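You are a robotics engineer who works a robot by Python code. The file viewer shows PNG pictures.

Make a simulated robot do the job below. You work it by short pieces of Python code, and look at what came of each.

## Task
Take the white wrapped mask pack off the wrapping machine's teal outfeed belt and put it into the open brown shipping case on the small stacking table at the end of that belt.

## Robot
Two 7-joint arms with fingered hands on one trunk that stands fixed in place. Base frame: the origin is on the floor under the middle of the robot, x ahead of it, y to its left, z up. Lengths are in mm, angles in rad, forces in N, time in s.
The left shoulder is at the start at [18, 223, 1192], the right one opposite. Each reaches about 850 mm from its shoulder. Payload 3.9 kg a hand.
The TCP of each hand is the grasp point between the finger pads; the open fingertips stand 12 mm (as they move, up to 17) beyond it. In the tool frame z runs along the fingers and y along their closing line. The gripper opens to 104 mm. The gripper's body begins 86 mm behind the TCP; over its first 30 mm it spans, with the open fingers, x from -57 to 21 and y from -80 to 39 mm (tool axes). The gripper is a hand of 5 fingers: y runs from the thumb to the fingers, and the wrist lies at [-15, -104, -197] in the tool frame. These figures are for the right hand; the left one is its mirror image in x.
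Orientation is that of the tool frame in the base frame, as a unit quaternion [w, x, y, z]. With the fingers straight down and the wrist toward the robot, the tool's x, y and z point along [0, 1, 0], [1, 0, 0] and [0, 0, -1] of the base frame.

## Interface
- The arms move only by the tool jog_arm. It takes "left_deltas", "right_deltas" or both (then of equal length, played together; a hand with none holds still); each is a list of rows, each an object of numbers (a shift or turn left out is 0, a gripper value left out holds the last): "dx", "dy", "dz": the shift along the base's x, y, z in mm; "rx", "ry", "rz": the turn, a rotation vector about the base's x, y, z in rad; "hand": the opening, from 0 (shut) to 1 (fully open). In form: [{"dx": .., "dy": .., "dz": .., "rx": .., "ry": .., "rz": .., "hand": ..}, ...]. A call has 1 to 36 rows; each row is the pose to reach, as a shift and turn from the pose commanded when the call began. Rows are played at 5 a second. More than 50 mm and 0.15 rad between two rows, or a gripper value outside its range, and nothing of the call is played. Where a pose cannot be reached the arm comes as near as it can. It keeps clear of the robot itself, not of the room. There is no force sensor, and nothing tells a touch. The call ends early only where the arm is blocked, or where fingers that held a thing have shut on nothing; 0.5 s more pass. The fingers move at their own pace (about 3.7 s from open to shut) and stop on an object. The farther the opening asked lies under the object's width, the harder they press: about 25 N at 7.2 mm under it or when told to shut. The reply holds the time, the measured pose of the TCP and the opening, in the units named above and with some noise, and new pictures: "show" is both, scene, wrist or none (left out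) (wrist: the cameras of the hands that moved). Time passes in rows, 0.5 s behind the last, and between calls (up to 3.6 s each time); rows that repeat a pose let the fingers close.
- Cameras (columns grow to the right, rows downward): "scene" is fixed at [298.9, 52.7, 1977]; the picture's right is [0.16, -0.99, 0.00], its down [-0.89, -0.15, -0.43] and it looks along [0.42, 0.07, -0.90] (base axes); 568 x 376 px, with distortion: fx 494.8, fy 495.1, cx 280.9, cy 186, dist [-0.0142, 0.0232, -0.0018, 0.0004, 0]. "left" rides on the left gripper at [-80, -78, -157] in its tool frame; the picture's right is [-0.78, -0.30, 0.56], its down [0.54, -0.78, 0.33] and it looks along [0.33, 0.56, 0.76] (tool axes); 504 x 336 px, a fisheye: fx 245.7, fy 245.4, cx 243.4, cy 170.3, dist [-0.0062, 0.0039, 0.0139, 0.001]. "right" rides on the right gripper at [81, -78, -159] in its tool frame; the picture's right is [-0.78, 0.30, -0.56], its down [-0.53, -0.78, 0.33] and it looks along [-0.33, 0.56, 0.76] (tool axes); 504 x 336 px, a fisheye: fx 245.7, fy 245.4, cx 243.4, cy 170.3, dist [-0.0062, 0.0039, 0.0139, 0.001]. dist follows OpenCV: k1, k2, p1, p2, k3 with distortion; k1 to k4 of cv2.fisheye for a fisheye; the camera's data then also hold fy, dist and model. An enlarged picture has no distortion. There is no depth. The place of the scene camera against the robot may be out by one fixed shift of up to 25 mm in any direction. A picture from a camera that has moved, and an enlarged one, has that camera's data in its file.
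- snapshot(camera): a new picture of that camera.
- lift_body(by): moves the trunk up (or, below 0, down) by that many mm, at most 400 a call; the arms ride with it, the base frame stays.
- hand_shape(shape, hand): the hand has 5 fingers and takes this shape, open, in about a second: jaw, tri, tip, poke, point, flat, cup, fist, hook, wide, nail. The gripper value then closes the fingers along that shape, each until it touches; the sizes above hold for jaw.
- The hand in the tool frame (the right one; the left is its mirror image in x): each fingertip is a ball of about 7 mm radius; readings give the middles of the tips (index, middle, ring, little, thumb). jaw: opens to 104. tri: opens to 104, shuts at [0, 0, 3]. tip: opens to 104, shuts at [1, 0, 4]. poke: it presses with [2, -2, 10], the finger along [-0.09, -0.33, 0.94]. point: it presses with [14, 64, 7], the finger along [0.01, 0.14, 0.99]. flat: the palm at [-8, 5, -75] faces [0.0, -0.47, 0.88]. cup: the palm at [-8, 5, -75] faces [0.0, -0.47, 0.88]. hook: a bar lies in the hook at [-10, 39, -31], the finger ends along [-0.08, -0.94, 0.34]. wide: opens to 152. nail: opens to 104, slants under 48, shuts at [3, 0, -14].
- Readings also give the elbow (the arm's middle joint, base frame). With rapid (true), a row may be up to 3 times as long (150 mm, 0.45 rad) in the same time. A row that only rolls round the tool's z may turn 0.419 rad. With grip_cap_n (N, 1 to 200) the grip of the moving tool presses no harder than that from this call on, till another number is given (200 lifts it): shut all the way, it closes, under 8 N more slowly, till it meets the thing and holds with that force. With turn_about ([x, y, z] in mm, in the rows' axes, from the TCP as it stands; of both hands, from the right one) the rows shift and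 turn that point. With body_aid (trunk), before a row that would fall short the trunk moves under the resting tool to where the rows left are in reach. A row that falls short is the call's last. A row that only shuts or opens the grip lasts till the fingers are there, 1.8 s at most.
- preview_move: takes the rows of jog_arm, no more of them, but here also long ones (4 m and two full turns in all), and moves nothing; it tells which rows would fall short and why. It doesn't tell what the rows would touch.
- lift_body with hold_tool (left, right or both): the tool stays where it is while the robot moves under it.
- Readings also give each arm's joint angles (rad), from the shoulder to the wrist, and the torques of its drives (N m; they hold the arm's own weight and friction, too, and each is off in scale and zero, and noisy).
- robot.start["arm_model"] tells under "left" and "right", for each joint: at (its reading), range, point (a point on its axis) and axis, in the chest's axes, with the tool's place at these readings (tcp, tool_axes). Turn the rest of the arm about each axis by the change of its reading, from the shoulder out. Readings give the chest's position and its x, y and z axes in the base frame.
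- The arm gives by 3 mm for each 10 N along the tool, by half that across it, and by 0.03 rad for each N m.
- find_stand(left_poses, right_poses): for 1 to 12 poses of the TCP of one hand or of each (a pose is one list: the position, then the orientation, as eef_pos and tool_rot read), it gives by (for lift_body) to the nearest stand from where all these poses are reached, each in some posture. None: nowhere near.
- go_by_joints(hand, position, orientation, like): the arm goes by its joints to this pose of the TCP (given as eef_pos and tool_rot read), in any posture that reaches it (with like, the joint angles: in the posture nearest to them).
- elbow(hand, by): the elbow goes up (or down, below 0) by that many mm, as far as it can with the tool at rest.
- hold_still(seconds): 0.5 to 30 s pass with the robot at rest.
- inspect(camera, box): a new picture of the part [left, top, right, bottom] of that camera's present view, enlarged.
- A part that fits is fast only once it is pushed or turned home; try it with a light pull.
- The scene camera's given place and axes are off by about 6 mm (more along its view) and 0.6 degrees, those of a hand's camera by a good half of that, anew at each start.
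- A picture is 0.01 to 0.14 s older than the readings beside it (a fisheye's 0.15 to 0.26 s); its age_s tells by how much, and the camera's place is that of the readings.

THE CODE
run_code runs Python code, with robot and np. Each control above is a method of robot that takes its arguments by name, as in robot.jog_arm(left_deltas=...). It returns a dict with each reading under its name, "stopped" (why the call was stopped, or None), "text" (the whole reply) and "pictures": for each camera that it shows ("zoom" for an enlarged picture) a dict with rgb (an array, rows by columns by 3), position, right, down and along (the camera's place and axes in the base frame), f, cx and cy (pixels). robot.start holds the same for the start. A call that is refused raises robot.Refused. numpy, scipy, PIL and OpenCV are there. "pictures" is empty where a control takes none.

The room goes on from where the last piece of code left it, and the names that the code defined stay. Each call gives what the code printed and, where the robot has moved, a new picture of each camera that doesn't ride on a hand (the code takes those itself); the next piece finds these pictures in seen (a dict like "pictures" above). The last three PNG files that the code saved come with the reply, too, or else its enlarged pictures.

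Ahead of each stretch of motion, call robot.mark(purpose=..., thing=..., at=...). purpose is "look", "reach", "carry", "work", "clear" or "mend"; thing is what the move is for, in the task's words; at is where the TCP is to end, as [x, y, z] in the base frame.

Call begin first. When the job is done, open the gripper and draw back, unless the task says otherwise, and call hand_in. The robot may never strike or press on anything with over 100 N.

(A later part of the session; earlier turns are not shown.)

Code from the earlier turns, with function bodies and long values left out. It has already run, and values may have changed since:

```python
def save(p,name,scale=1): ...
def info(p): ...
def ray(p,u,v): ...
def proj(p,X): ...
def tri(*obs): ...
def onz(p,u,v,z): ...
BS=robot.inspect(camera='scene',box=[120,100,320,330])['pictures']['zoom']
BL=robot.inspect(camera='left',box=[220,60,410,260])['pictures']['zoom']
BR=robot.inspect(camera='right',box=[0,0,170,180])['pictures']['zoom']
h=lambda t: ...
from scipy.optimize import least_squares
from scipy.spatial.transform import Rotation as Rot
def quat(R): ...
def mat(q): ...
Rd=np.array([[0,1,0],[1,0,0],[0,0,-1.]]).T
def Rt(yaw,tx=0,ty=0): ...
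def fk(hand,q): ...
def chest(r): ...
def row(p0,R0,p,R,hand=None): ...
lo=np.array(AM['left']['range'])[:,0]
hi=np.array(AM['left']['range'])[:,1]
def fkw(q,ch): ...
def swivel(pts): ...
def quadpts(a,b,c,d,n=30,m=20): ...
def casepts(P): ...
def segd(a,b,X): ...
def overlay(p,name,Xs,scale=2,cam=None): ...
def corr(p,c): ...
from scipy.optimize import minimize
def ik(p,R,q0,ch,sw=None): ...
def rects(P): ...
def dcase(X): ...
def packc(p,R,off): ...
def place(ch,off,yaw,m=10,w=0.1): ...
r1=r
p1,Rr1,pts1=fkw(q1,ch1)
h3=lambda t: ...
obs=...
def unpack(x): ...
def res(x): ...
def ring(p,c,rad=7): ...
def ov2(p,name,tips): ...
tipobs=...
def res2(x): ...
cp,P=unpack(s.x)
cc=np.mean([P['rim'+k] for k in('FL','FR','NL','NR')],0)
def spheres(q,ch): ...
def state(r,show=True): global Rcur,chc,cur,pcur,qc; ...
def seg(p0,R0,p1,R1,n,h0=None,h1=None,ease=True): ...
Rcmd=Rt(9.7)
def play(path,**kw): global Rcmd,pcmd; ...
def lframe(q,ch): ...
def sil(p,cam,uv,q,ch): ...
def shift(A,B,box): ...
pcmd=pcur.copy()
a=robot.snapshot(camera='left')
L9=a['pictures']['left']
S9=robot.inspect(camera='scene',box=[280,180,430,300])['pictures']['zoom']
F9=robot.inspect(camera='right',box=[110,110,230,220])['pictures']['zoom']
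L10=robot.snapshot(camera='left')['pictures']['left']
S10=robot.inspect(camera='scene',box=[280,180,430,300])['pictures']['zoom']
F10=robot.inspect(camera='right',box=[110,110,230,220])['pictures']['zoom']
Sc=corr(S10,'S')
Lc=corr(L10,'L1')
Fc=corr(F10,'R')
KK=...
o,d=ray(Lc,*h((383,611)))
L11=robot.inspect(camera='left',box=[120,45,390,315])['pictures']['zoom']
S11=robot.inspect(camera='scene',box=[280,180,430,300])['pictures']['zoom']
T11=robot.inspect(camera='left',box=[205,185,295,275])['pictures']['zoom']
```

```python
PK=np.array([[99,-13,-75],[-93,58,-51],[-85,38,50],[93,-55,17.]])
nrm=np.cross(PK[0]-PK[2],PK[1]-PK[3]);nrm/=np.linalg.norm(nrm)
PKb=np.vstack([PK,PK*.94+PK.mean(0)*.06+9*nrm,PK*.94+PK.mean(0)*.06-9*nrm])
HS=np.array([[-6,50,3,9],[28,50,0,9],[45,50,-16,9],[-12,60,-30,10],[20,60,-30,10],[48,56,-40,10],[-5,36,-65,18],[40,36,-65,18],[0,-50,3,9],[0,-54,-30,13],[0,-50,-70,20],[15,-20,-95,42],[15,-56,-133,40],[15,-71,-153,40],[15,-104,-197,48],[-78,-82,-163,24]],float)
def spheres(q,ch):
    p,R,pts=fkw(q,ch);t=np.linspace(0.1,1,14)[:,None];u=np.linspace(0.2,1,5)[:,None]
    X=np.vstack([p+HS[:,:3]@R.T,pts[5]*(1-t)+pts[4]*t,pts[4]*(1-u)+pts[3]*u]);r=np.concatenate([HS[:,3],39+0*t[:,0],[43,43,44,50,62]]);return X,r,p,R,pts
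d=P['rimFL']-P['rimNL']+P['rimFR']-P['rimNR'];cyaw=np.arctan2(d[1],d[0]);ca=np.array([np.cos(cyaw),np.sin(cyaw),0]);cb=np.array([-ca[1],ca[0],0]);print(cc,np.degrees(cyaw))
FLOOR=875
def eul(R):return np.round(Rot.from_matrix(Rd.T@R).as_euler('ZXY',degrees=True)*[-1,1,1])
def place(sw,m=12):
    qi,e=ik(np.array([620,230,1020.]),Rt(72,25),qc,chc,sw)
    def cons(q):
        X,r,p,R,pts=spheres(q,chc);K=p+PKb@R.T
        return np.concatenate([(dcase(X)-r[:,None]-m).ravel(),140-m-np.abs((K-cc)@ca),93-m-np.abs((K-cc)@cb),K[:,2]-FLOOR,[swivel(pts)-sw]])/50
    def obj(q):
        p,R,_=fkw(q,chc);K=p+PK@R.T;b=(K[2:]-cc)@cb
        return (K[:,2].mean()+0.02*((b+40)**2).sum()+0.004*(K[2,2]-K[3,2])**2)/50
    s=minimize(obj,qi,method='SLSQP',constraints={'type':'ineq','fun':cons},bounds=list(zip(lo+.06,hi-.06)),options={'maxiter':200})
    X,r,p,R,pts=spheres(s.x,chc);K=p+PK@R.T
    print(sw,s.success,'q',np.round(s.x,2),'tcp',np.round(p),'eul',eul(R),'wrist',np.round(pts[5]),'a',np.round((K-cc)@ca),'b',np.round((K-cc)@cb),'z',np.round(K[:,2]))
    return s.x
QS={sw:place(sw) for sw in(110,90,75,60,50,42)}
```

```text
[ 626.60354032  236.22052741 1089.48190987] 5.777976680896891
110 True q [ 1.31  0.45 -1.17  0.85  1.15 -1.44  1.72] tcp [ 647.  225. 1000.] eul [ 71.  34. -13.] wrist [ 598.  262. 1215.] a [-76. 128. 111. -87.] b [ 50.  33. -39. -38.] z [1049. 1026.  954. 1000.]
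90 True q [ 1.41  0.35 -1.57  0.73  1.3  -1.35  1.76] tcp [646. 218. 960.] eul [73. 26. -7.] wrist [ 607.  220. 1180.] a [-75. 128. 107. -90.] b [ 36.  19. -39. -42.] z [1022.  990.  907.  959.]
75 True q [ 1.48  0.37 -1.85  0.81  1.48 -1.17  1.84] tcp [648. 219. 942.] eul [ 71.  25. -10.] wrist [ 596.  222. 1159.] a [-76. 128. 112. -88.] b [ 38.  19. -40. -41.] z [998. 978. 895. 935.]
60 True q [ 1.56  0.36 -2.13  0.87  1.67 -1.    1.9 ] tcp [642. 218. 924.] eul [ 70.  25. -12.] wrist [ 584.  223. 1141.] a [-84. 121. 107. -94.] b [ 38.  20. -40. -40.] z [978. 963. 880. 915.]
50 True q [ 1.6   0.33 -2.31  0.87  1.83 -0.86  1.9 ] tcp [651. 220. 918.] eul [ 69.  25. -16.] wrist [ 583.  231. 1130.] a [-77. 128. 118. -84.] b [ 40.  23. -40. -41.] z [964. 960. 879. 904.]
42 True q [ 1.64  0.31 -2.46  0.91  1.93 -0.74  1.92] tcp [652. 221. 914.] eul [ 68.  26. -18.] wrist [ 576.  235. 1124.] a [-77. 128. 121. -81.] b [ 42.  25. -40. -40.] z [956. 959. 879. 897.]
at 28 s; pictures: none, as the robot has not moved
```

```python
Rp=Rt(70,25,-12);Hov=np.array([636,218,1130.])
def packpts(p,R):
    K=p+PK@R.T;return quadpts(*K,12,6)
def arc(n=20):
    c=[pcmd,pcmd+[0,-5,270],Hov+[0,0,150],Hov];rv=Rot.from_matrix(Rp@Rcmd.T).as_rotvec();o=[]
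    T=np.linspace(0,1,400)[:,None];Bz=(1-T)**3*c[0]+3*T*(1-T)**2*c[1]+3*T*T*(1-T)*c[2]+T**3*c[3]
    S=np.r_[0,np.cumsum(np.linalg.norm(np.diff(Bz,axis=0),axis=1))];S/=S[-1]
    for i in range(1,n+1):
        t=i/n;u=.35*t+.65*(3*t*t-2*t**3);p=np.array([np.interp(u,S,Bz[:,k]) for k in range(3)])
        w=np.clip((t-.1)/.8,0,1);w=.4*w+.6*(3*w*w-2*w**3)
        o.append((p,Rot.from_rotvec(rv*w).as_matrix()@Rcmd,None))
    return o
path=arc();q=qc
for p,R,_ in path:
    o=[]
    for sw in(120,100):
        q,e=ik(p,R,q,chc,sw);X,rr,*_=spheres(q,chc);o.append(round((dcase(X)-rr[:,None]).min()))
    print(np.round(p),eul(R),o,'pack',round(dcase(packpts(p,R)).min()-10),np.round(q,2))
print(robot.preview_move(left_deltas=[row(pcmd,Rcmd,*w) for w in path])['text'])
```

```text
[668. -53. 969.] [10.  0. -6.] [20, 20] pack 80 [ 1.34 -0.15 -1.49  0.59  0.82 -1.02  1.14]
[668. -53. 984.] [10.  0. -6.] [20, 23] pack 80 [ 1.36 -0.13 -1.48  0.63  0.83 -1.05  1.14]
[ 667.  -51. 1002.] [12.  1. -7.] [24, 31] pack 79 [ 1.39 -0.12 -1.47  0.65  0.84 -1.1   1.17]
[ 667.  -48. 1024.] [15.  2. -7.] [30, 43] pack 76 [ 1.43 -0.11 -1.45  0.68  0.86 -1.15  1.2 ]
[ 666.  -43. 1049.] [18.  3. -8.] [41, 57] pack 73 [ 1.47 -0.1  -1.43  0.7   0.89 -1.22  1.24]
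[ 665.  -35. 1075.] [22.  4. -9.] [54, 73] pack 75 [ 1.51 -0.08 -1.41  0.71  0.92 -1.28  1.28]
[ 664.  -23. 1101.] [ 26.   6. -10.] [69, 91] pack 77 [ 1.55 -0.06 -1.39  0.73  0.95 -1.35  1.33]
[ 662.   -8. 1128.] [ 30.   8. -11.] [84, 85] pack 79 [ 1.6  -0.03 -1.37  0.75  0.99 -1.42  1.37]
[ 660.   12. 1152.] [ 35.  10. -12.] [79, 79] pack 81 [ 1.64  0.01 -1.36  0.76  1.03 -1.49  1.42]
[ 657.   35. 1174.] [ 40.  12. -12.] [80, 80] pack 81 [ 1.67  0.06 -1.35  0.78  1.07 -1.55  1.47]
[ 654.   61. 1192.] [ 44.  14. -13.] [80, 80] pack 85 [ 1.7   0.11 -1.34  0.8   1.11 -1.6   1.52]
[ 651.   90. 1205.] [ 49.  16. -13.] [86, 86] pack 84 [ 1.72  0.17 -1.34  0.83  1.15 -1.64  1.57]
[ 647.  120. 1212.] [ 54.  18. -13.] [96, 96] pack 77 [ 1.74  0.23 -1.35  0.85  1.18 -1.67  1.61]
[ 644.  149. 1212.] [ 58.  20. -13.] [102, 102] pack 63 [ 1.74  0.29 -1.36  0.88  1.21 -1.69  1.65]
[ 641.  175. 1204.] [ 62.  22. -13.] [108, 108] pack 55 [ 1.73  0.35 -1.36  0.91  1.24 -1.7   1.7 ]
[ 639.  195. 1191.] [ 65.  23. -13.] [105, 105] pack 49 [ 1.71  0.41 -1.37  0.94  1.25 -1.69  1.74]
[ 637.  208. 1173.] [ 68.  24. -12.] [83, 83] pack 43 [ 1.68  0.44 -1.37  0.96  1.26 -1.68  1.78]
[ 636.  215. 1156.] [ 70.  25. -12.] [66, 66] pack 37 [ 1.65  0.46 -1.37  0.98  1.26 -1.67  1.81]
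[ 636.  218. 1141.] [ 70.  25. -12.] [55, 55] pack 33 [ 1.62  0.47 -1.37  1.    1.25 -1.65  1.82]
[ 636.  218. 1130.] [ 70.  25. -12.] [46, 46] pack 31 [ 1.6   0.48 -1.37  1.01  1.24 -1.63  1.82]
every row is in reach
left fingertips at the last pose, as now bent (base frame): [[649.0, 236.0, 1119.0], [625.0, 219.0, 1126.0], [609.0, 227.0, 1125.0], [607.0, 271.0, 1116.0], [634.0, 205.0, 1137.0]]
at 28 s; pictures: scene
```

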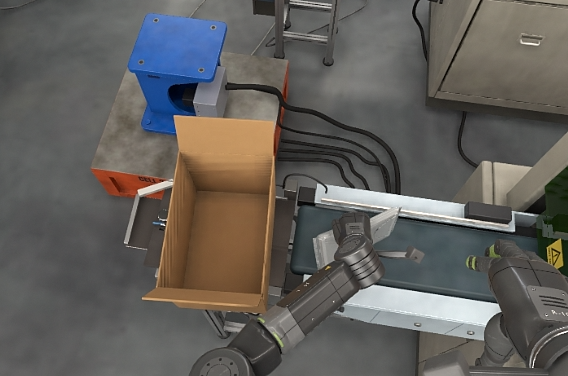

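```python
robot.mark(purpose='carry',thing='white wrapped mask pack',at=[640,218,922])
r=play(path)
L12=robot.snapshot(camera='left')['pictures']['left']
S12=robot.inspect(camera='scene',box=[120,130,320,330])['pictures']['zoom']
F12=robot.inspect(camera='right',box=[25,10,175,180])['pictures']['zoom']
Kp=pcur+PK@Rcur.T;RIM=np.array([P['rim'+k] for k in('FL','FR','NL','NR')]);FLO=RIM*[1,1,0]+[0,0,FLOOR]
for p_,n,c in((L12,'l12','L1'),(S12,'s12','S'),(F12,'f12','R')):overlay(p_,n+'.png',[(Kp,(255,0,0)),(RIM,(0,255,255))],cam=c)
```

```text
stopped None t 33.3 tcp [ 636.4  217.9 1132.5] eul [ 69.9  25.3 -11.8] open 19.5
 q [ 1.581  0.471 -1.318  1.009  1.197 -1.662  1.815] sw 103 elbow [309.3, 356.0, 1286.3] clear 47 5 chest [-2.8100e+01  9.0000e-01  1.2763e+03] [-391.0, 0.0]
 tips [[-6.7, 24.4, 4.2], [11.5, 0.1, 3.4], [27.4, 0.8, 0.4], [43.1, 41.1, -11.9], [-3.4, -13.6, 0.0]] tq [19.39, -0.47, 4.1, 1.62, -0.5, 0.19, -0.06]
at 33 s; pictures: scene, l12.png, s12.png, f12.png
```

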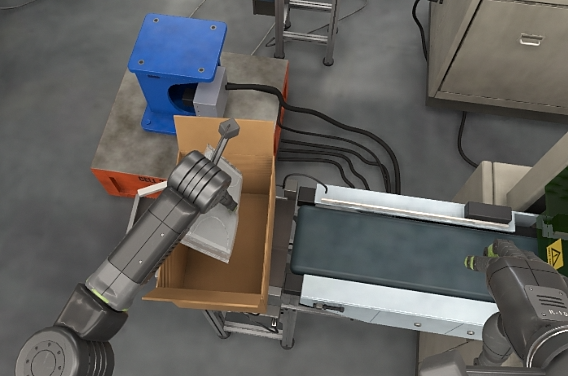

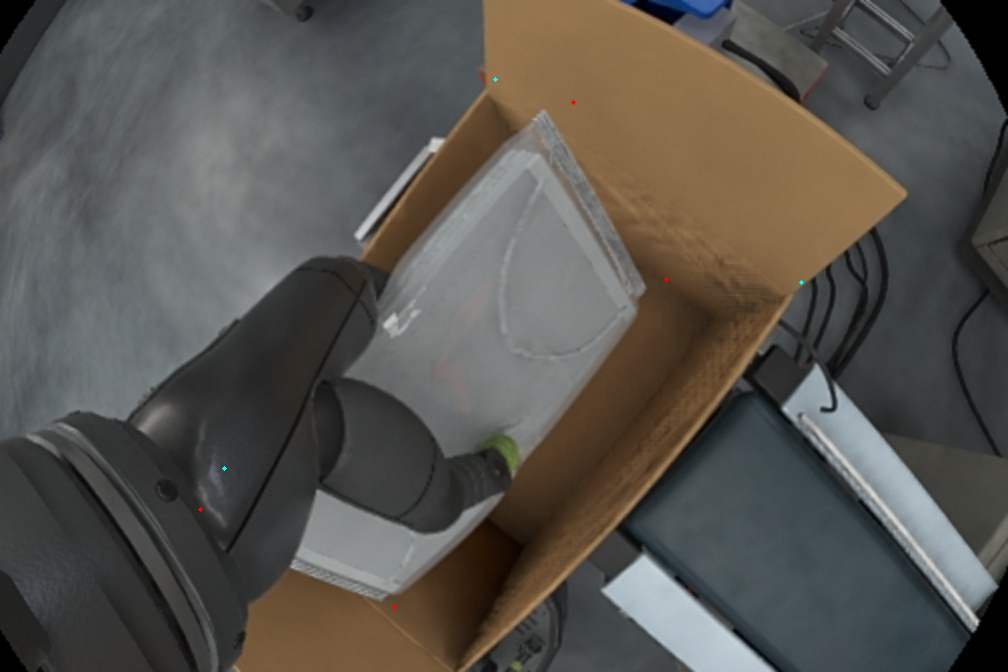

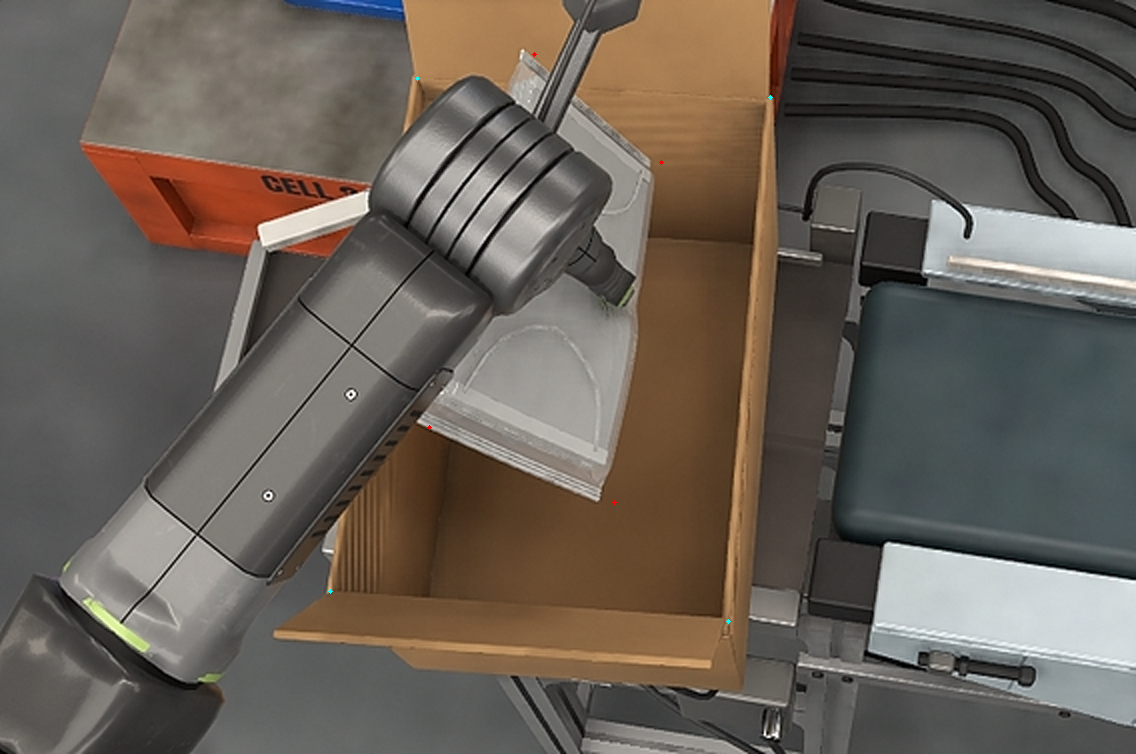

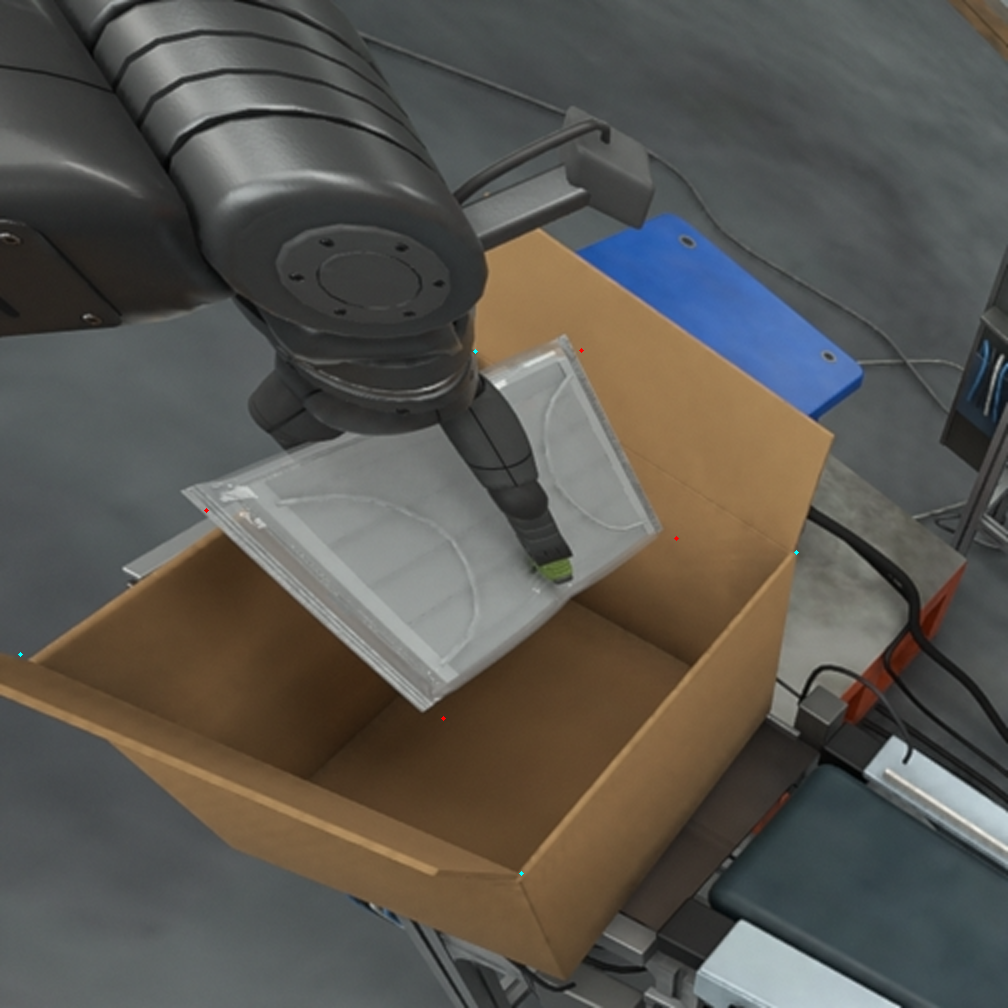

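```python
Rref=mat(r1['left_tool_rot'])
def setL(): D=Rcur@Rref.T;cp['LL']=np.r_[D@cp['L1'][:3],D@cp['L1'][3:]]
setL()
Sc=corr(S12,'S');Lc=corr(L12,'LL');Fc=corr(F12,'R')
KK=[tri((Sc,*h((410,419))),(Fc,*h((181,490)))),tri((Sc,*h((522,50))),(Fc,*h((566,335))),(Lc,*h((545,110)))),tri((Sc,*h((651,160))),(Lc,*h((646,287))),(Fc,*h((663,530)))),tri((Sc,*h((599,500))),(Lc,*h((382,601))),(Fc,*h((422,712))))]
for X,e in KK:print(X,e,np.round((X-pcur)@Rcur),round((X-cc)@ca),round((X-cc)@cb))
print(proj(Lc,RIM)*2)
print('floor FR',tri((Sc,*h((752,243))),(Lc,*h((712,318))),(corr(BL,'L'),*h((490,402)))),tri((Lc,*h((712,318))),(corr(BL,'L'),*h((490,402)))))
for z in(860,870,880,890):
    a=onz(Lc,*h((712,318)),z);b=onz(Lc,*h((527,546)),z);c=onz(corr(BS,'S'),*h((493,295)),z);d=onz(corr(BR,'R'),*h((579,738)),z);e=onz(Fc,*h((565,981)),z-4)
    print(z,[(round((X-cc)@ca),round((X-cc)@cb)) for X in(a,b,c,d,e)])
print([(round((X-cc)@ca),round((X-cc)@cb)) for X in RIM])
L13=robot.inspect(camera='left',box=[215,120,415,336])['pictures']['zoom'];overlay(L13,'l13.png',[(RIM,(0,255,255))],cam='LL')
```

```text
[ 536.3  275.5 1187.8] [0.3, 0.3] [ 99.  -6. -81.] -86 48
[ 739.3  272.9 1173.9] [0.3, 1.3, 1.1] [-91.  61. -57.] 116 25
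[ 729.3  210.8 1091. ] [0.4, 1.4, 1.8] [-82.  41.  45.] 100 -36
[ 531.7  194.2 1121. ] [0.7, 1.8, 2.0] [ 96. -48.  16.] -99 -32
[[484.80491465  91.22097673]
 [787.72751723 293.42399258]
 [221.74291719 474.35155302]
 [444.9375814  689.48364745]]
floor FR (array([785.9, 159.7, 882.8]), [9.2, 7.0, 5.2]) (array([796.6, 153.5, 860.4]), [0.8, 0.8])
860 [(161, -100), (-125, -98), (160, 98), (167, 102), (-132, -96)]
870 [(159, -99), (-121, -96), (155, 96), (160, 97), (-135, -98)]
880 [(156, -98), (-117, -95), (151, 94), (153, 92), (-137, -100)]
890 [(154, -97), (-113, -94), (146, 92), (146, 87), (-140, -102)]
[(143, 97), (143, -97), (-142, 96), (-144, -96)]
at 33 s; pictures: l13.png
```

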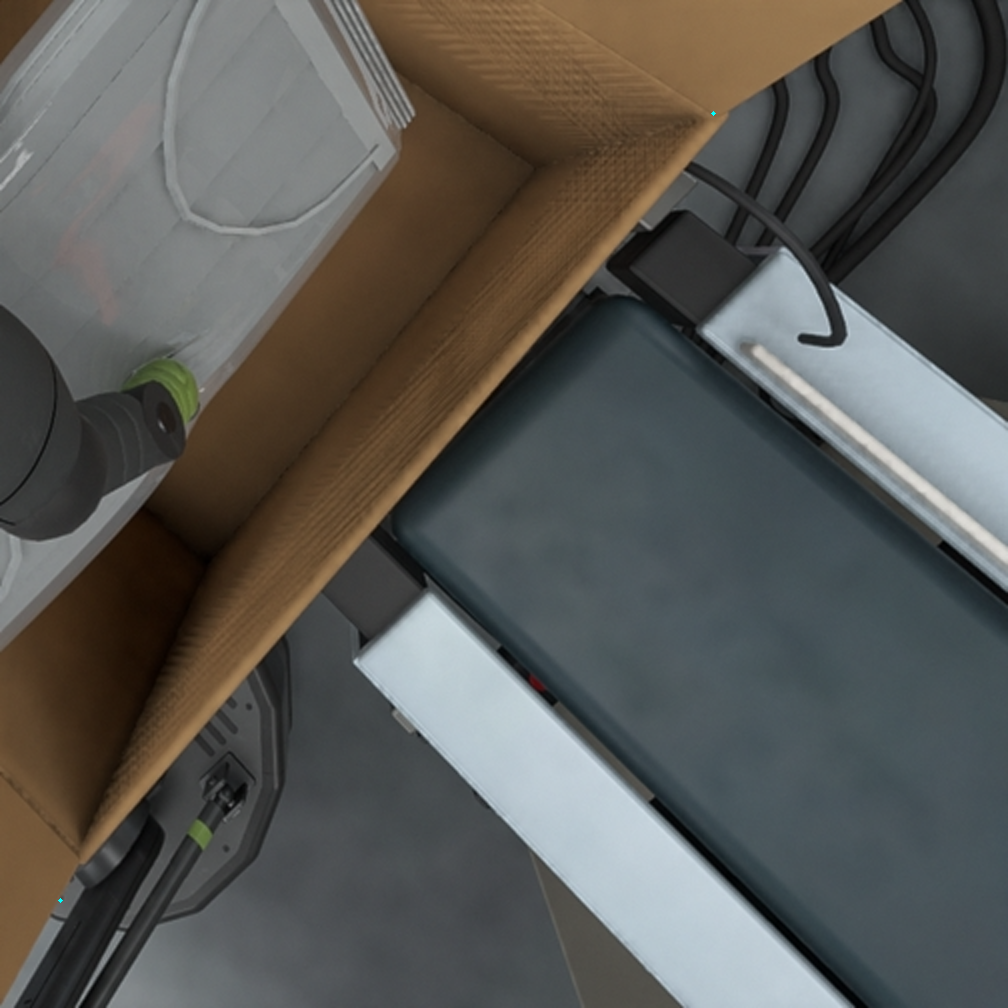

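```python
keep=[o for o in obs if not(o[1]=='L1' and o[0] in('flapFL',))]
new=[('rimFR','L2',L13,h((710,119))),('rimNR','L2',L13,h((82,856))),('floorFR','L2',L13,h((535,166))),('floorNR','L2',L13,h((210,558))),('gN','L2',L13,h((429,587))),('gF','L2',L13,h((699,328))),('rimFL','L2',L12,h((488,90))),('flapFR','L2',L12,h((907,193))),
('floorFR','L',BL,h((490,402))),('rimFR','R2',F12,h((795,555))),('rimNR','R2',F12,h((521,876))),('flapNR','R2',F12,h((436,873))),('flapFR','R2',F12,h((833,436))),('botNR','R2',F12,h((565,981))),('gN','R2',F12,h((739,920))),('gF','R2',F12,h((865,772)))]
ob=keep+new;cams=['S','L','R','L1','L2','R2']
free=sorted({o[0] for o in ob if not o[0].startswith(('rim','floor','bot'))})
rays=[(o[0],o[1],*ray(o[2],*o[3]),o[2]['f']) for o in ob];D2=Rcur@Rref.T
def unpack2(x):
    c={k:x[6*i:6*i+6] for i,k in enumerate(cams)};b=x[36:45];Q={n:x[45+3*i:48+3*i] for i,n in enumerate(free)}
    Rb=Rot.from_euler('ZYX',b[3:6]).as_matrix()
    for n,(sa,sb) in dict(FL=(1,1),FR=(1,-1),NL=(-1,1),NR=(-1,-1)).items():
        Q['rim'+n]=b[:3]+Rb@[sa*b[6],sb*b[7],0];Q['floor'+n]=b[:3]+Rb@[sa*(b[6]-2),sb*(b[7]-2),-b[8]];Q['bot'+n]=b[:3]+Rb@[sa*(b[6]+2),sb*(b[7]+2),-b[8]-4]
    return c,Q,b,Rb
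def res3(x):
    c,Q,b,Rb=unpack2(x);r=[];RM={k:Rot.from_rotvec(c[k][3:]).as_matrix() for k in cams}
    for n,k,o,d,f in rays:
        v=Q[n]-o-c[k][:3];L_=np.linalg.norm(v);r+=list(np.cross(v/L_,RM[k]@d)/max(1.0/f,0.0008,(1.2/L_ if n[0] in 'rfbg' else 0)))
    for k in cams[:3]:r+=list(c[k][:3]/(14 if k=='S' else 3.5))+list(c[k][3:]/(0.008 if k=='S' else 0.005))
    for k,k0,D in(('L1','L',np.eye(3)),('L2','L1',D2),('R2','R',np.eye(3))):r+=list((c[k][:3]-D@c[k0][:3])/1.2)+list((c[k][3:]-D@c[k0][3:])/0.003)
    for ns,s_ in((['pFL','pFR','pNL','pNR'],2),(['m1','m3','m4','m6'],1.5)):
        z=np.array([Q[n][2] for n in ns]);r+=list((z-z.mean())/s_)
    r+=list((Q['wrist']-pts1[5])/2.5)
    for X,o,d in tipobs:r+=list(np.cross(X-o-c['L1'][:3],RM['L1']@d)/0.9)
    return np.array(r)
x0=np.concatenate([cp['S'],cp['L'],cp['R'],cp['L1'],cp['LL'],cp['R'],cc,[.1,0,0,143,96,215]]+[P[n] for n in free])
s3=least_squares(res3,x0,x_scale='jac',loss='soft_l1');c3,Q,bx,Rb=unpack2(s3.x);sd=np.sqrt(np.diag(np.linalg.inv(s3.jac.T@s3.jac)))
print(2*s3.cost,np.round(bx[:3],1),np.round(np.degrees(bx[3:6]),1),np.round(bx[6:],1),np.round(sd[36:45],2))
for k in cams:print(k,np.round(c3[k],4).tolist())
for n in Q:print(n,np.round(Q[n],1))
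print([(o[0],o[1],round(e,1)) for o,e in zip(ob,np.linalg.norm(s3.fun[:3*len(ob)].reshape(-1,3),axis=1)) if e>1.8])
```

```text
45.00145802871798 [ 628.1  237.1 1083.8] [ 5.1 -3.3 -0. ] [141.1  97.3 216.1] [1.05 1.2  1.7  0.   0.   0.   0.59 0.49 2.26]
S [-7.2644, 9.2641, 1.6401, -0.0022, -0.0075, -0.0022]
L [-4.8818, -6.6519, 0.7524, 0.0034, 0.0001, 0.002]
R [-0.5291, 0.4534, -6.3476, -0.0015, 0.002, 0.0028]
L1 [-5.6213, -6.7448, 0.6603, 0.0035, 0.0006, 0.0021]
L2 [2.9418, -6.4095, 4.7237, 0.001, 0.0057, -0.0004]
R2 [-0.2419, 0.1208, -6.2392, -0.0023, 0.0005, 0.0031]
flapFL [ 790.8  350.5 1172.6]
flapFR [ 807.3  157.5 1175.2]
flapNL [ 440.5  318.7 1153.9]
flapNR [ 457.6  124.9 1157.3]
gF [773.1  55.9 901.8]
gN [596.6  55.5 900.8]
m1 [689.5  80.8 918.6]
m3 [651.7  74.5 918.9]
m4 [715.2 -74.6 918.8]
m6 [678.6 -80.9 918.3]
pFL [717.  108.2 910.8]
pFR [751.7 -91.1 910.9]
pNL [615.3  90.6 910.5]
pNR [ 650.  -108.6  910.3]
wrist [ 584.3  -16.  1219.4]
rimFL [ 759.8  346.6 1091.8]
floorFL [770.2 345.4 875.9]
botFL [774.1 349.8 872.2]
rimFR [ 777.2  152.9 1091.9]
floorFR [787.3 155.6 876.1]
botFR [791.9 152.  872.3]
rimNL [ 479.1  321.3 1075.7]
floorNL [493.5 320.5 860.1]
botNL [489.4 324.1 855.8]
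rimNR [ 496.5  127.6 1075.8]
floorNR [510.6 130.7 860.2]
botNR [507.2 126.4 856. ]
[('rimNR', 'S', np.float64(2.1)), ('flapNR', 'S', np.float64(2.1))]
at 33 s; pictures: none, as the robot has not moved
```

```python
P=Q;cp.update({'S':c3['S'],'R':c3['R2'],'L1':c3['L1']});setL()
def rects(P):
    dn=Rb@[0,0,-216.];o=[]
    for a,b in(('FL','FR'),('FR','NR'),('NR','NL'),('NL','FL')): o.append((P['rim'+a],P['rim'+b]-P['rim'+a],dn))
    for s_ in 'NF': o.append((P['rim'+s_+'L'],P['rim'+s_+'R']-P['rim'+s_+'L'],(P['flap'+s_+'L']-P['rim'+s_+'L']+P['flap'+s_+'R']-P['rim'+s_+'R'])/2))
    return o
RC=rects(P);fc=bx[:3]+Rb@[0,0,-bx[8]];inb=lambda X:(X-fc)@Rb
PK=np.array([[99,-6,-81],[-91,61,-57],[-82,41,45],[96,-48,16.]])
PKb=np.vstack([PK,PK*.9+PK.mean(0)*.1+9*nrm,PK*.9+PK.mean(0)*.1-9*nrm])
def place(sw,m=13):
    qi,e=ik(np.array([630,225,1000.]),Rp,qc,chc,sw)
    def cons(q):
        X,r,p,R,pts=spheres(q,chc);K=inb(p+PKb@R.T)
        return np.concatenate([(dcase(X)-r[:,None]-m).ravel(),139-20-np.abs(K[:,0]),95-m-np.abs(K[:,1]),K[:,2],[swivel(pts)-sw]])/50
    def obj(q):
        p,R,_=fkw(q,chc);K=inb(p+PK@R.T)
        return (K[:,2].mean()+0.02*((K[2:,1]+40)**2).sum()+0.004*(K[2,2]-K[3,2])**2)/50
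    s=minimize(obj,qi,method='SLSQP',constraints={'type':'ineq','fun':cons},bounds=list(zip(lo+.06,hi-.06)),options={'maxiter':200})
    X,r,p,R,pts=spheres(s.x,chc);K=inb(p+PK@R.T)
    print(sw,s.success,'q',np.round(s.x,2),'tcp',np.round(p),'eul',eul(R),'elb',np.round(pts[3]),'abz',np.round(K.T).tolist())
    return s.x
QS={sw:place(sw) for sw in(110,100,90,75,60,50,42)}
Rp2=Rt(70,25,-15)
for z in(1040,1010,980,960,945,930,920,910):
    q=qc;o=[]
    for sw in(115,105,95,85,75,65,55,45):
        q,e=ik(np.array([650,215,z]),Rp2,q,chc,sw);X,rr,*_=spheres(q,chc);o.append(round((dcase(X)-rr[:,None]).min()))
    print(z,o,np.round(inb(np.array([650,215,z])+PK@Rp2.T).T).tolist())
```

```text
110 True q [ 1.3   0.5  -1.16  0.85  1.31 -1.37  1.69] tcp [ 646.  222. 1004.] eul [ 69.  43. -18.] elb [ 298.  363. 1204.] abz [[-81.0, 119.0, 100.0, -94.0], [61.0, 44.0, -40.0, -37.0], [179.0, 148.0, 89.0, 142.0]]
100 True q [ 1.35  0.5  -1.36  0.9   1.31 -1.31  1.77] tcp [647. 220. 989.] eul [ 69.  36. -16.] elb [ 302.  362. 1216.] abz [[-81.0, 119.0, 101.0, -95.0], [54.0, 37.0, -39.0, -38.0], [170.0, 144.0, 75.0, 120.0]]
90 True q [ 1.39  0.54 -1.55  0.87  1.57 -1.14  1.72] tcp [648. 223. 976.] eul [ 67.  42. -21.] elb [ 298.  373. 1226.] abz [[-82.0, 119.0, 102.0, -94.0], [61.0, 44.0, -40.0, -37.0], [147.0, 124.0, 65.0, 109.0]]
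75 True q [ 1.48  0.36 -1.85  0.78  1.52 -1.16  1.83] tcp [648. 214. 944.] eul [ 71.  27. -11.] elb [ 322.  322. 1242.] abz [[-81.0, 119.0, 98.0, -98.0], [41.0, 23.0, -39.0, -41.0], [138.0, 106.0, 26.0, 73.0]]
60 True q [ 1.56  0.36 -2.13  0.85  1.7  -0.96  1.89] tcp [651. 214. 929.] eul [ 69.  26. -15.] elb [ 323.  322. 1261.] abz [[-82.0, 119.0, 103.0, -95.0], [43.0, 24.0, -40.0, -40.0], [116.0, 98.0, 17.0, 52.0]]
50 True q [ 1.58  0.3  -2.31  0.81  1.89 -0.88  1.84] tcp [651. 215. 918.] eul [ 69.  27. -15.] elb [ 328.  307. 1267.] abz [[-82.0, 119.0, 102.0, -96.0], [43.0, 24.0, -40.0, -40.0], [105.0, 86.0, 5.0, 42.0]]
42 True q [ 1.61  0.27 -2.45  0.81  2.04 -0.8   1.81] tcp [652. 215. 913.] eul [ 69.  27. -16.] elb [ 330.  299. 1274.] abz [[-82.0, 119.0, 103.0, -95.0], [44.0, 26.0, -40.0, -40.0], [98.0, 81.0, 1.0, 35.0]]
1040 [22, 22, 22, 22, 22, 22, 22, 22] [[-78.0, 124.0, 109.0, -89.0], [41.0, 25.0, -37.0, -41.0], [227.0, 211.0, 128.0, 161.0]]
1010 [9, 21, 22, 22, 22, 22, 22, 22] [[-80.0, 122.0, 107.0, -91.0], [41.0, 25.0, -37.0, -41.0], [197.0, 181.0, 98.0, 131.0]]
980 [-12, 0, 13, 22, 22, 22, 22, 22] [[-82.0, 120.0, 106.0, -93.0], [41.0, 25.0, -37.0, -41.0], [167.0, 151.0, 69.0, 101.0]]
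960 [-26, -14, -2, 10, 21, 22, 22, 22] [[-83.0, 119.0, 104.0, -94.0], [41.0, 25.0, -37.0, -41.0], [147.0, 131.0, 49.0, 81.0]]
945 [-35, -25, -13, -2, 10, 20, 22, 22] [[-84.0, 118.0, 104.0, -95.0], [41.0, 25.0, -37.0, -41.0], [132.0, 116.0, 34.0, 66.0]]
930 [-38, -33, -24, -13, -2, 9, 17, 22] [[-84.0, 117.0, 103.0, -96.0], [41.0, 25.0, -37.0, -41.0], [117.0, 101.0, 19.0, 51.0]]
920 [-34, -36, -31, -20, -9, 1, 10, 17] [[-85.0, 117.0, 102.0, -96.0], [41.0, 25.0, -37.0, -41.0], [107.0, 91.0, 9.0, 41.0]]
910 [-36, -38, -35, -27, -16, -7, 2, 9] [[-86.0, 116.0, 102.0, -97.0], [41.0, 25.0, -37.0, -41.0], [97.0, 81.0, -1.0, 31.0]]
at 33 s; pictures: none, as the robot has not moved
```

```python
robot.mark(purpose='carry',thing='white wrapped mask pack',at=[650,215,918])
Rp2=Rt(69.5,26,-15)
r=play(seg(pcmd,Rcmd,np.array([645,215,1016.]),Rp2,7))
q=qc
for sw in(80,60,40):q,e=ik(pcur,Rcur,q,chc,sw)
need=fkw(q,chc)[2][3][2]-fkw(qc,chc)[2][3][2];print('need',need,np.round(q,2))
if r['stopped'] is None:
    r=robot.elbow(hand='left',by=float(round(need)));state(r)
L14=robot.snapshot(camera='left')['pictures']['left'];F14=robot.inspect(camera='right',box=[15,30,165,200])['pictures']['zoom']
setL();Kp=pcur+PK@Rcur.T
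for p_,n,c in((L14,'l14','LL'),(F14,'f14','R')):overlay(p_,n+'.png',[(Kp,(255,0,0))],cam=c)
```

```text
stopped None t 35.3 tcp [ 644.2  216.3 1017.6] eul [ 69.6  25.9 -14.8] open 19.5
 q [ 1.393  0.49  -1.356  1.028  1.129 -1.426  1.881] sw 101 elbow [305.5, 360.8, 1228.1] clear 24 8 chest [-2.8200e+01  1.0000e+00  1.2758e+03] [-391.0, 0.0]
 tips [[-6.7, 24.4, 4.2], [11.5, 0.1, 3.4], [27.4, 0.8, 0.4], [43.1, 41.1, -11.9], [-3.4, -13.6, 0.0]] tq [19.59, 0.2, 4.57, 1.63, -0.45, 0.28, -0.08]
need 128.67824809398962 [ 1.88  0.31 -2.51  1.02  2.08 -0.91  1.86]
stopped None t 37.7 tcp [ 644.6  214.9 1018.3] eul [ 69.5  26.  -14.9] open 19.6
 q [ 1.869  0.333 -2.461  1.028  2.023 -0.923  1.88 ] sw 43 elbow [312.9, 314.3, 1353.9] clear 23 8 chest [-2.6500e+01 -1.0000e-01  1.2746e+03] [-391.0, 0.0]
 tips [[-6.7, 24.4, 4.2], [11.5, 0.1, 3.4], [27.4, 0.8, 0.4], [43.1, 41.1, -11.9], [-3.4, -13.6, 0.0]] tq [19.51, -0.19, 2.81, -3.77, -0.52, 0.22, -0.1]
at 39 s; pictures: scene, l14.png, f14.png
```

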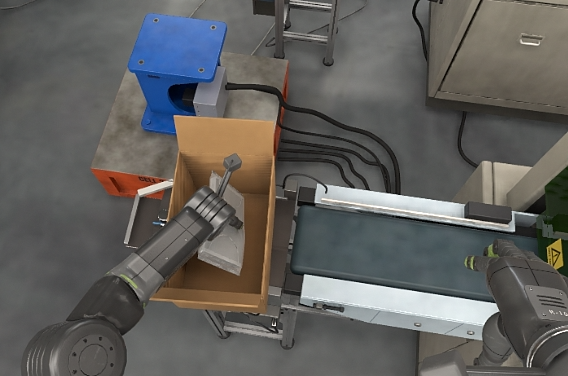

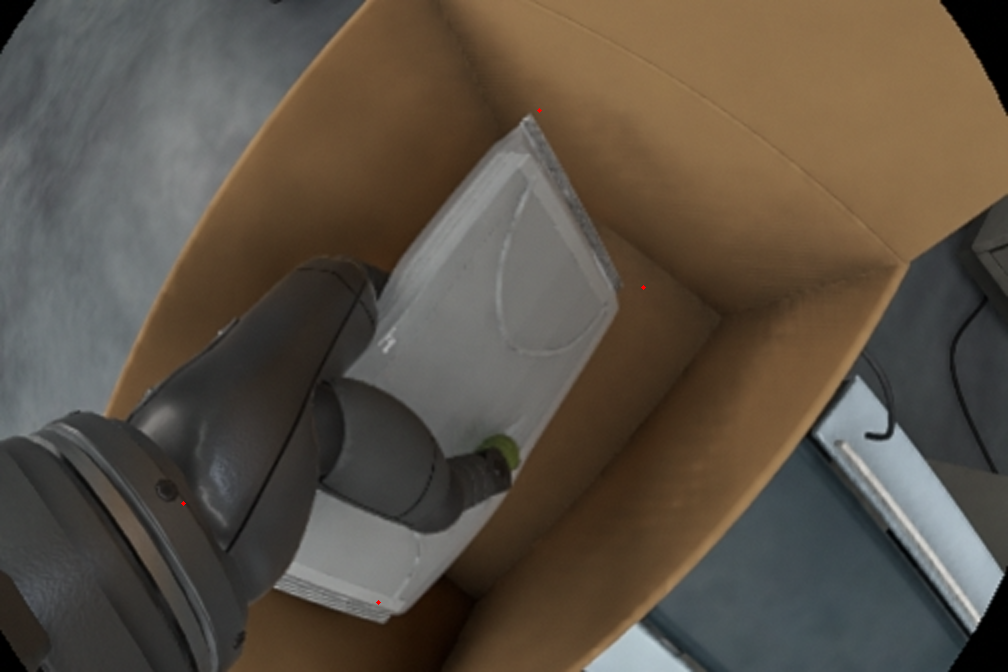

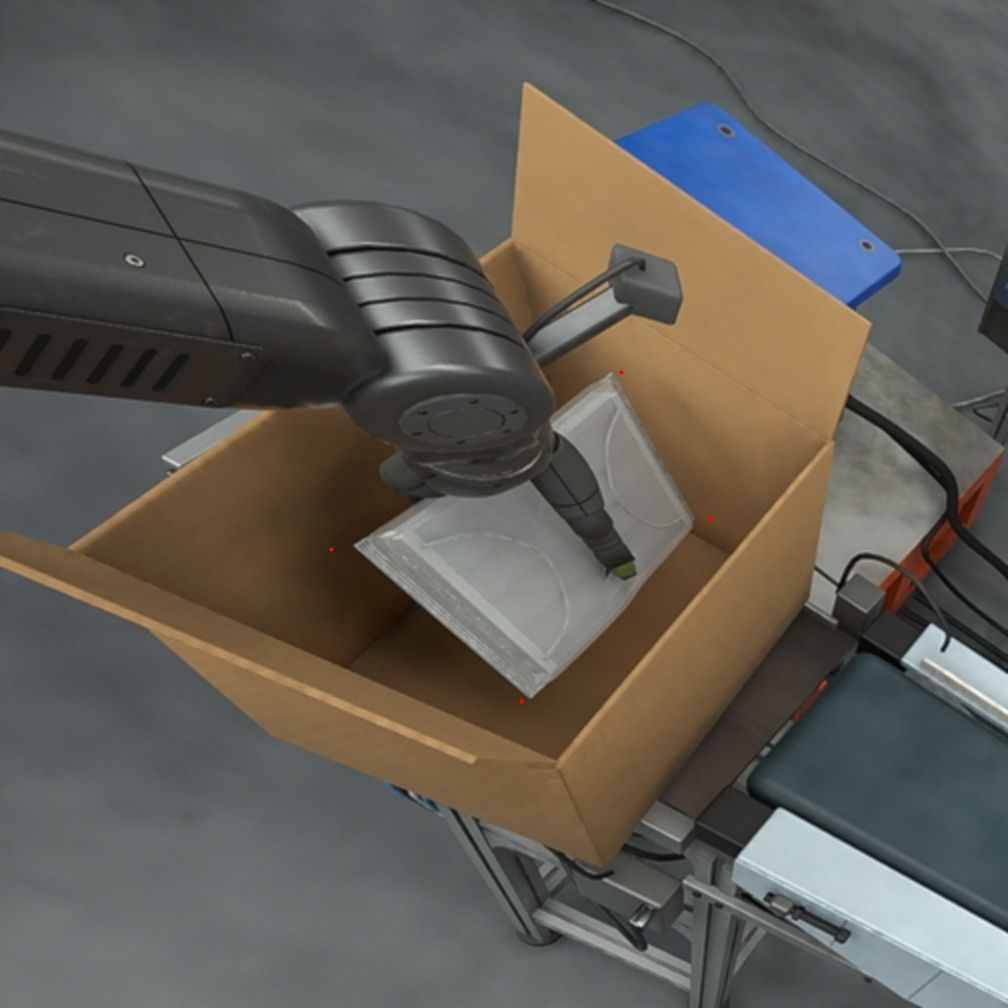

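```python
pcmd=np.array([644.8,215,1017.])
Rp3=Rt(67.5,26,-15)
r=play(seg(pcmd,Rcmd,np.array([650,216,942.]),Rp3,5))
sw0=swivel(fkw(qc,chc)[2])
for z in(930,925,920,915,910):
    q=qc;o=[]
    for sw in(sw0,sw0+5,sw0+10):
        q,e=ik(np.array([650,216,z+1]),Rp3,q,chc,sw);X,rr,*_=spheres(q,chc);o.append(round((dcase(X)-rr[:,None]).min()))
    print(z,o)
L15=robot.snapshot(camera='left')['pictures']['left'];F15=robot.inspect(camera='right',box=[15,30,165,200])['pictures']['zoom'];S15=robot.inspect(camera='scene',box=[120,130,320,330])['pictures']['zoom']
setL();Kp=pcur+PK@Rcur.T;FL4=[P['floor'+k] for k in('FL','FR','NL','NR')]
for p_,n,c in((L15,'l15','LL'),(F15,'f15','R'),(S15,'s15','S')):overlay(p_,n+'.png',[(Kp,(255,0,0)),(FL4,(0,255,255))],cam=c)
```

```text
stopped None t 40.3 tcp [651.1 216.6 941.5] eul [ 67.9  25.9 -14.8] open 19.6
 q [ 1.62   0.361 -2.222  0.897  1.773 -0.93   1.869] sw 55 elbow [322.3, 323.3, 1279.9] clear 24 8 chest [-2.7500e+01  4.0000e-01  1.2772e+03] [-391.0, 0.0]
 tips [[-6.7, 24.4, 4.2], [11.5, 0.1, 3.4], [27.4, 0.8, 0.4], [43.1, 41.1, -11.9], [-3.4, -13.6, 0.0]] tq [19.41, -0.72, 2.87, -2.1, -0.45, 0.38, -0.06]
930 [18, 14, 10]
925 [14, 11, 6]
920 [11, 7, 2]
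915 [7, 3, -2]
910 [3, -1, -6]
at 41 s; pictures: scene, l15.png, f15.png, s15.png
```

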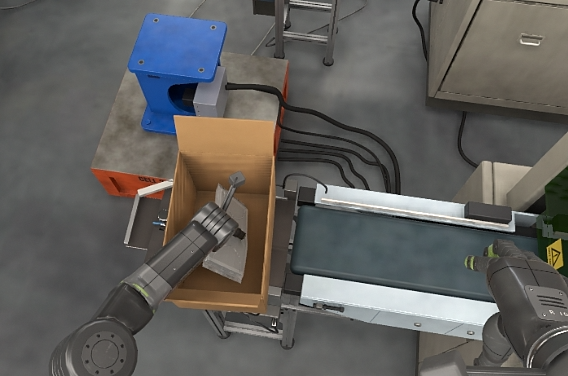

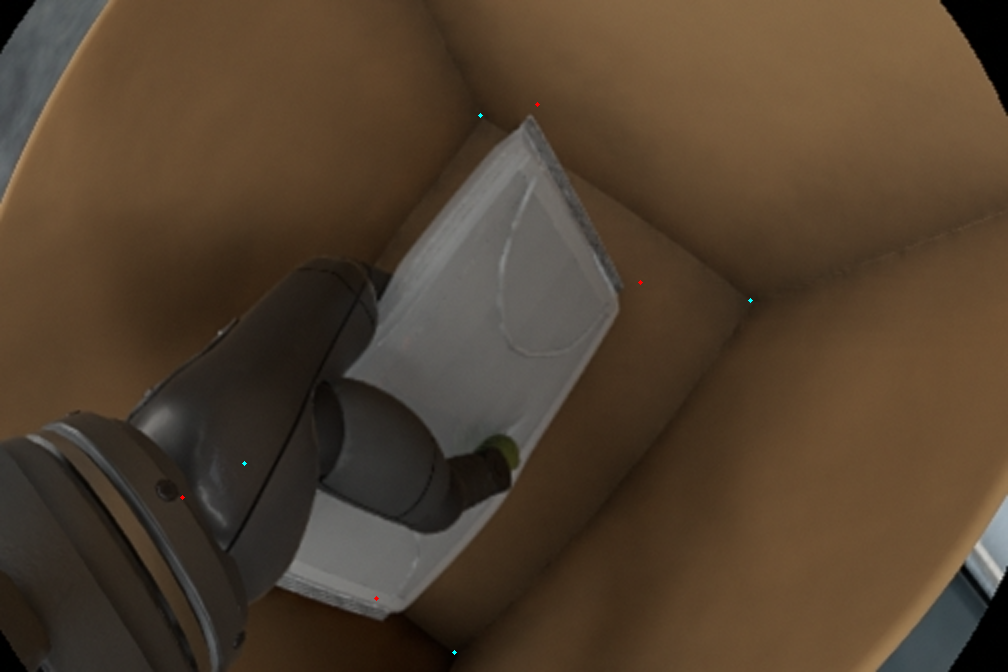

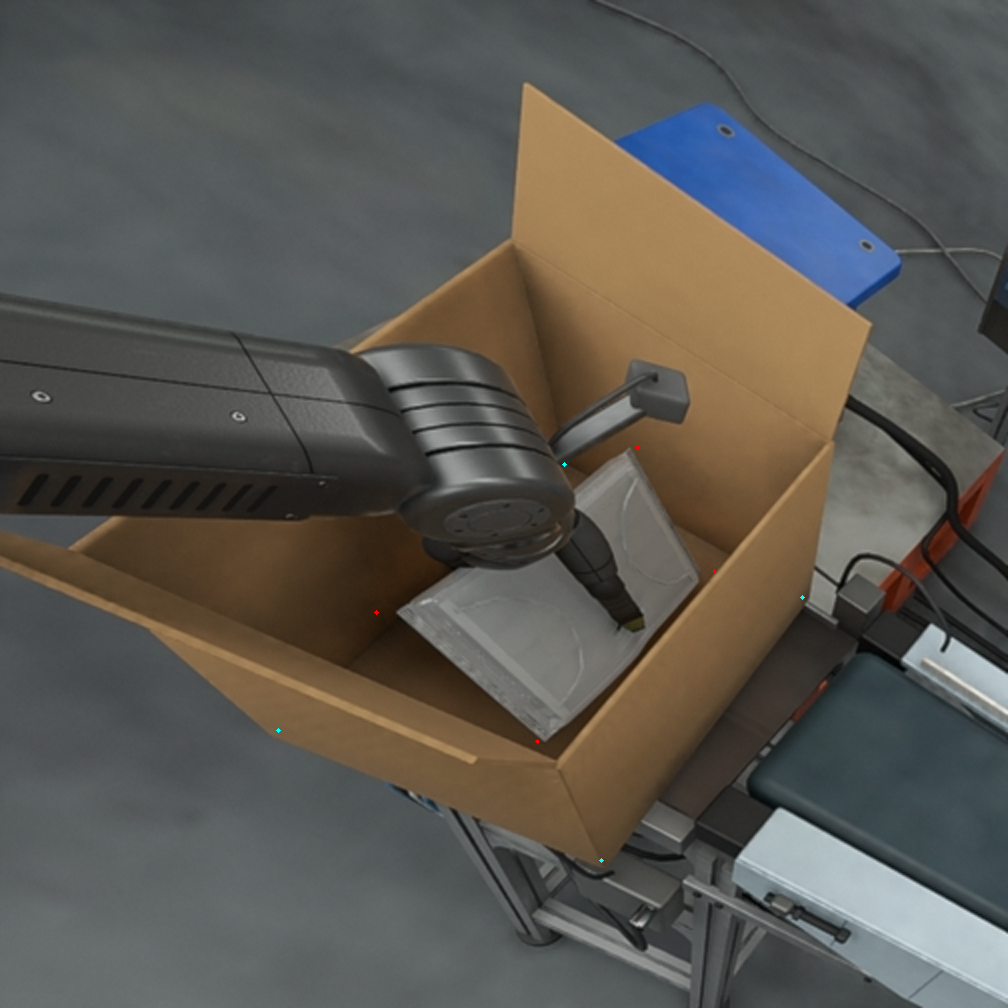

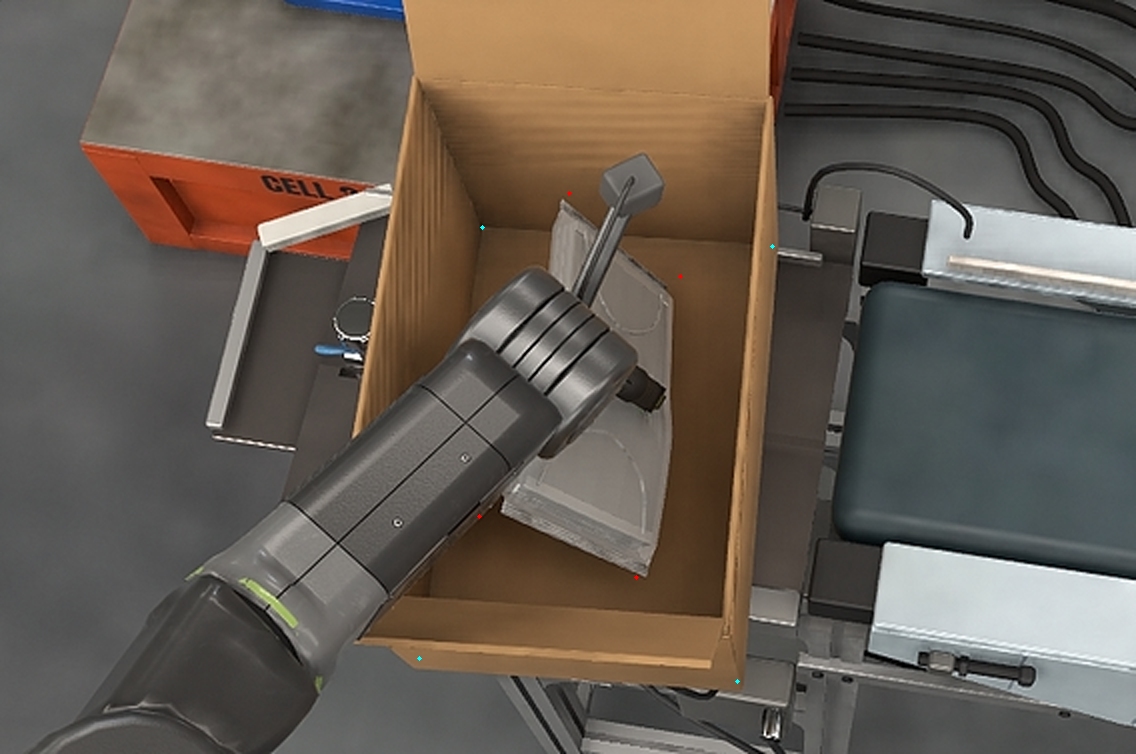

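```python
Sc=corr(S15,'S');Lc=corr(L15,'LL');Fc=corr(F15,'R')
KK=[tri((Sc,*h((500,510))),(Fc,*h((396,612)))),tri((Sc,*h((563,199))),(Fc,*h((632,447))),(Lc,*h((531,115)))),tri((Sc,*h((668,286))),(Lc,*h((623,286))),(Fc,*h((699,573)))),tri((Sc,*h((646,576))),(Lc,*h((383,620))),(Fc,*h((546,740))))]
for X,e in KK:print(X,e,np.round((X-pcur)@Rcur),np.round(inb(X)))
PK=np.array([(X-pcur)@Rcur for X,e in KK])
for roll,x in((-15,650),(-12,645),(-12,655),(-9,645),(-9,655)):
  for z in(922,916,912):
    q=qc;o=[];R=Rt(67.5,26,roll);p=np.array([x,215,z])
    for sw in(60,47):
        q,e=ik(p,R,q,chc,sw);X,rr,*_=spheres(q,chc);o.append(round((dcase(X)-rr[:,None]).min()))
    print(roll,x,z,o,np.round(inb(p+PK@R.T).T).tolist())
for op,tp in((88,[[-6,51,4],[28,52,0],[0,-51,3]]),(104,[[-6,59,3],[28,60,0],[0,-60,2]])):print(op,np.round(inb(np.array([650,215,914])+np.array(tp)@Rp3.T)).tolist())
```

```text
[ 550.4  263.2 1007.1] [0.4, 0.4] [ 91. -24. -88.] [-79.  33. 144.]
[750.1 273.6 982.5] [1.2, 1.5, 2.0] [-87.  63. -56.] [119.  25. 108.]
[737.6 213.4 902.5] [0.3, 1.2, 0.9] [-73.  44.  42.] [ 96. -33.  29.]
[546.1 185.9 937.5] [1.4, 2.1, 1.1] [ 91. -59.  10.] [-95. -44.  75.]
-15 650 922 [8, 17] [[-81.0, 117.0, 94.0, -97.0], [32.0, 24.0, -35.0, -44.0], [124.0, 88.0, 10.0, 55.0]]
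-15 650 916 [3, 13] [[-82.0, 116.0, 94.0, -97.0], [32.0, 24.0, -35.0, -44.0], [118.0, 82.0, 4.0, 49.0]]
-15 650 912 [0, 10] [[-82.0, 116.0, 93.0, -98.0], [32.0, 24.0, -35.0, -44.0], [114.0, 78.0, -0.0, 45.0]]
-12 645 922 [10, 20] [[-82.0, 114.0, 87.0, -102.0], [33.0, 21.0, -36.0, -41.0], [129.0, 85.0, 6.0, 60.0]]
-12 645 916 [5, 15] [[-82.0, 114.0, 87.0, -103.0], [33.0, 21.0, -36.0, -41.0], [123.0, 79.0, 0.0, 54.0]]
-12 645 912 [2, 12] [[-83.0, 114.0, 86.0, -103.0], [33.0, 21.0, -36.0, -41.0], [119.0, 75.0, -4.0, 50.0]]
-12 655 922 [10, 19] [[-72.0, 124.0, 97.0, -92.0], [32.0, 20.0, -37.0, -42.0], [129.0, 85.0, 6.0, 59.0]]
-12 655 916 [5, 14] [[-72.0, 124.0, 96.0, -93.0], [32.0, 20.0, -37.0, -42.0], [123.0, 79.0, -0.0, 53.0]]
-12 655 912 [1, 11] [[-73.0, 124.0, 96.0, -93.0], [32.0, 20.0, -37.0, -42.0], [119.0, 75.0, -4.0, 49.0]]
-9 645 922 [11, 21] [[-77.0, 116.0, 84.0, -102.0], [34.0, 17.0, -37.0, -39.0], [134.0, 81.0, 3.0, 64.0]]
-9 645 916 [7, 16] [[-78.0, 116.0, 84.0, -103.0], [34.0, 17.0, -37.0, -39.0], [128.0, 75.0, -3.0, 58.0]]
-9 645 912 [4, 13] [[-78.0, 116.0, 84.0, -103.0], [34.0, 17.0, -37.0, -39.0], [124.0, 71.0, -7.0, 54.0]]
-9 655 922 [9, 18] [[-67.0, 126.0, 94.0, -92.0], [33.0, 17.0, -38.0, -40.0], [133.0, 81.0, 2.0, 63.0]]
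-9 655 916 [4, 13] [[-68.0, 126.0, 94.0, -93.0], [33.0, 17.0, -38.0, -40.0], [127.0, 75.0, -4.0, 57.0]]
-9 655 912 [1, 9] [[-68.0, 126.0, 94.0, -93.0], [33.0, 17.0, -38.0, -40.0], [123.0, 71.0, -8.0, 53.0]]
88 [[35.0, 13.0, 20.0], [5.0, 27.0, 16.0], [-10.0, -66.0, 66.0]]
104 [[39.0, 20.0, 17.0], [8.0, 34.0, 13.0], [-13.0, -73.0, 71.0]]
at 41 s; pictures: none, as the robot has not moved
```

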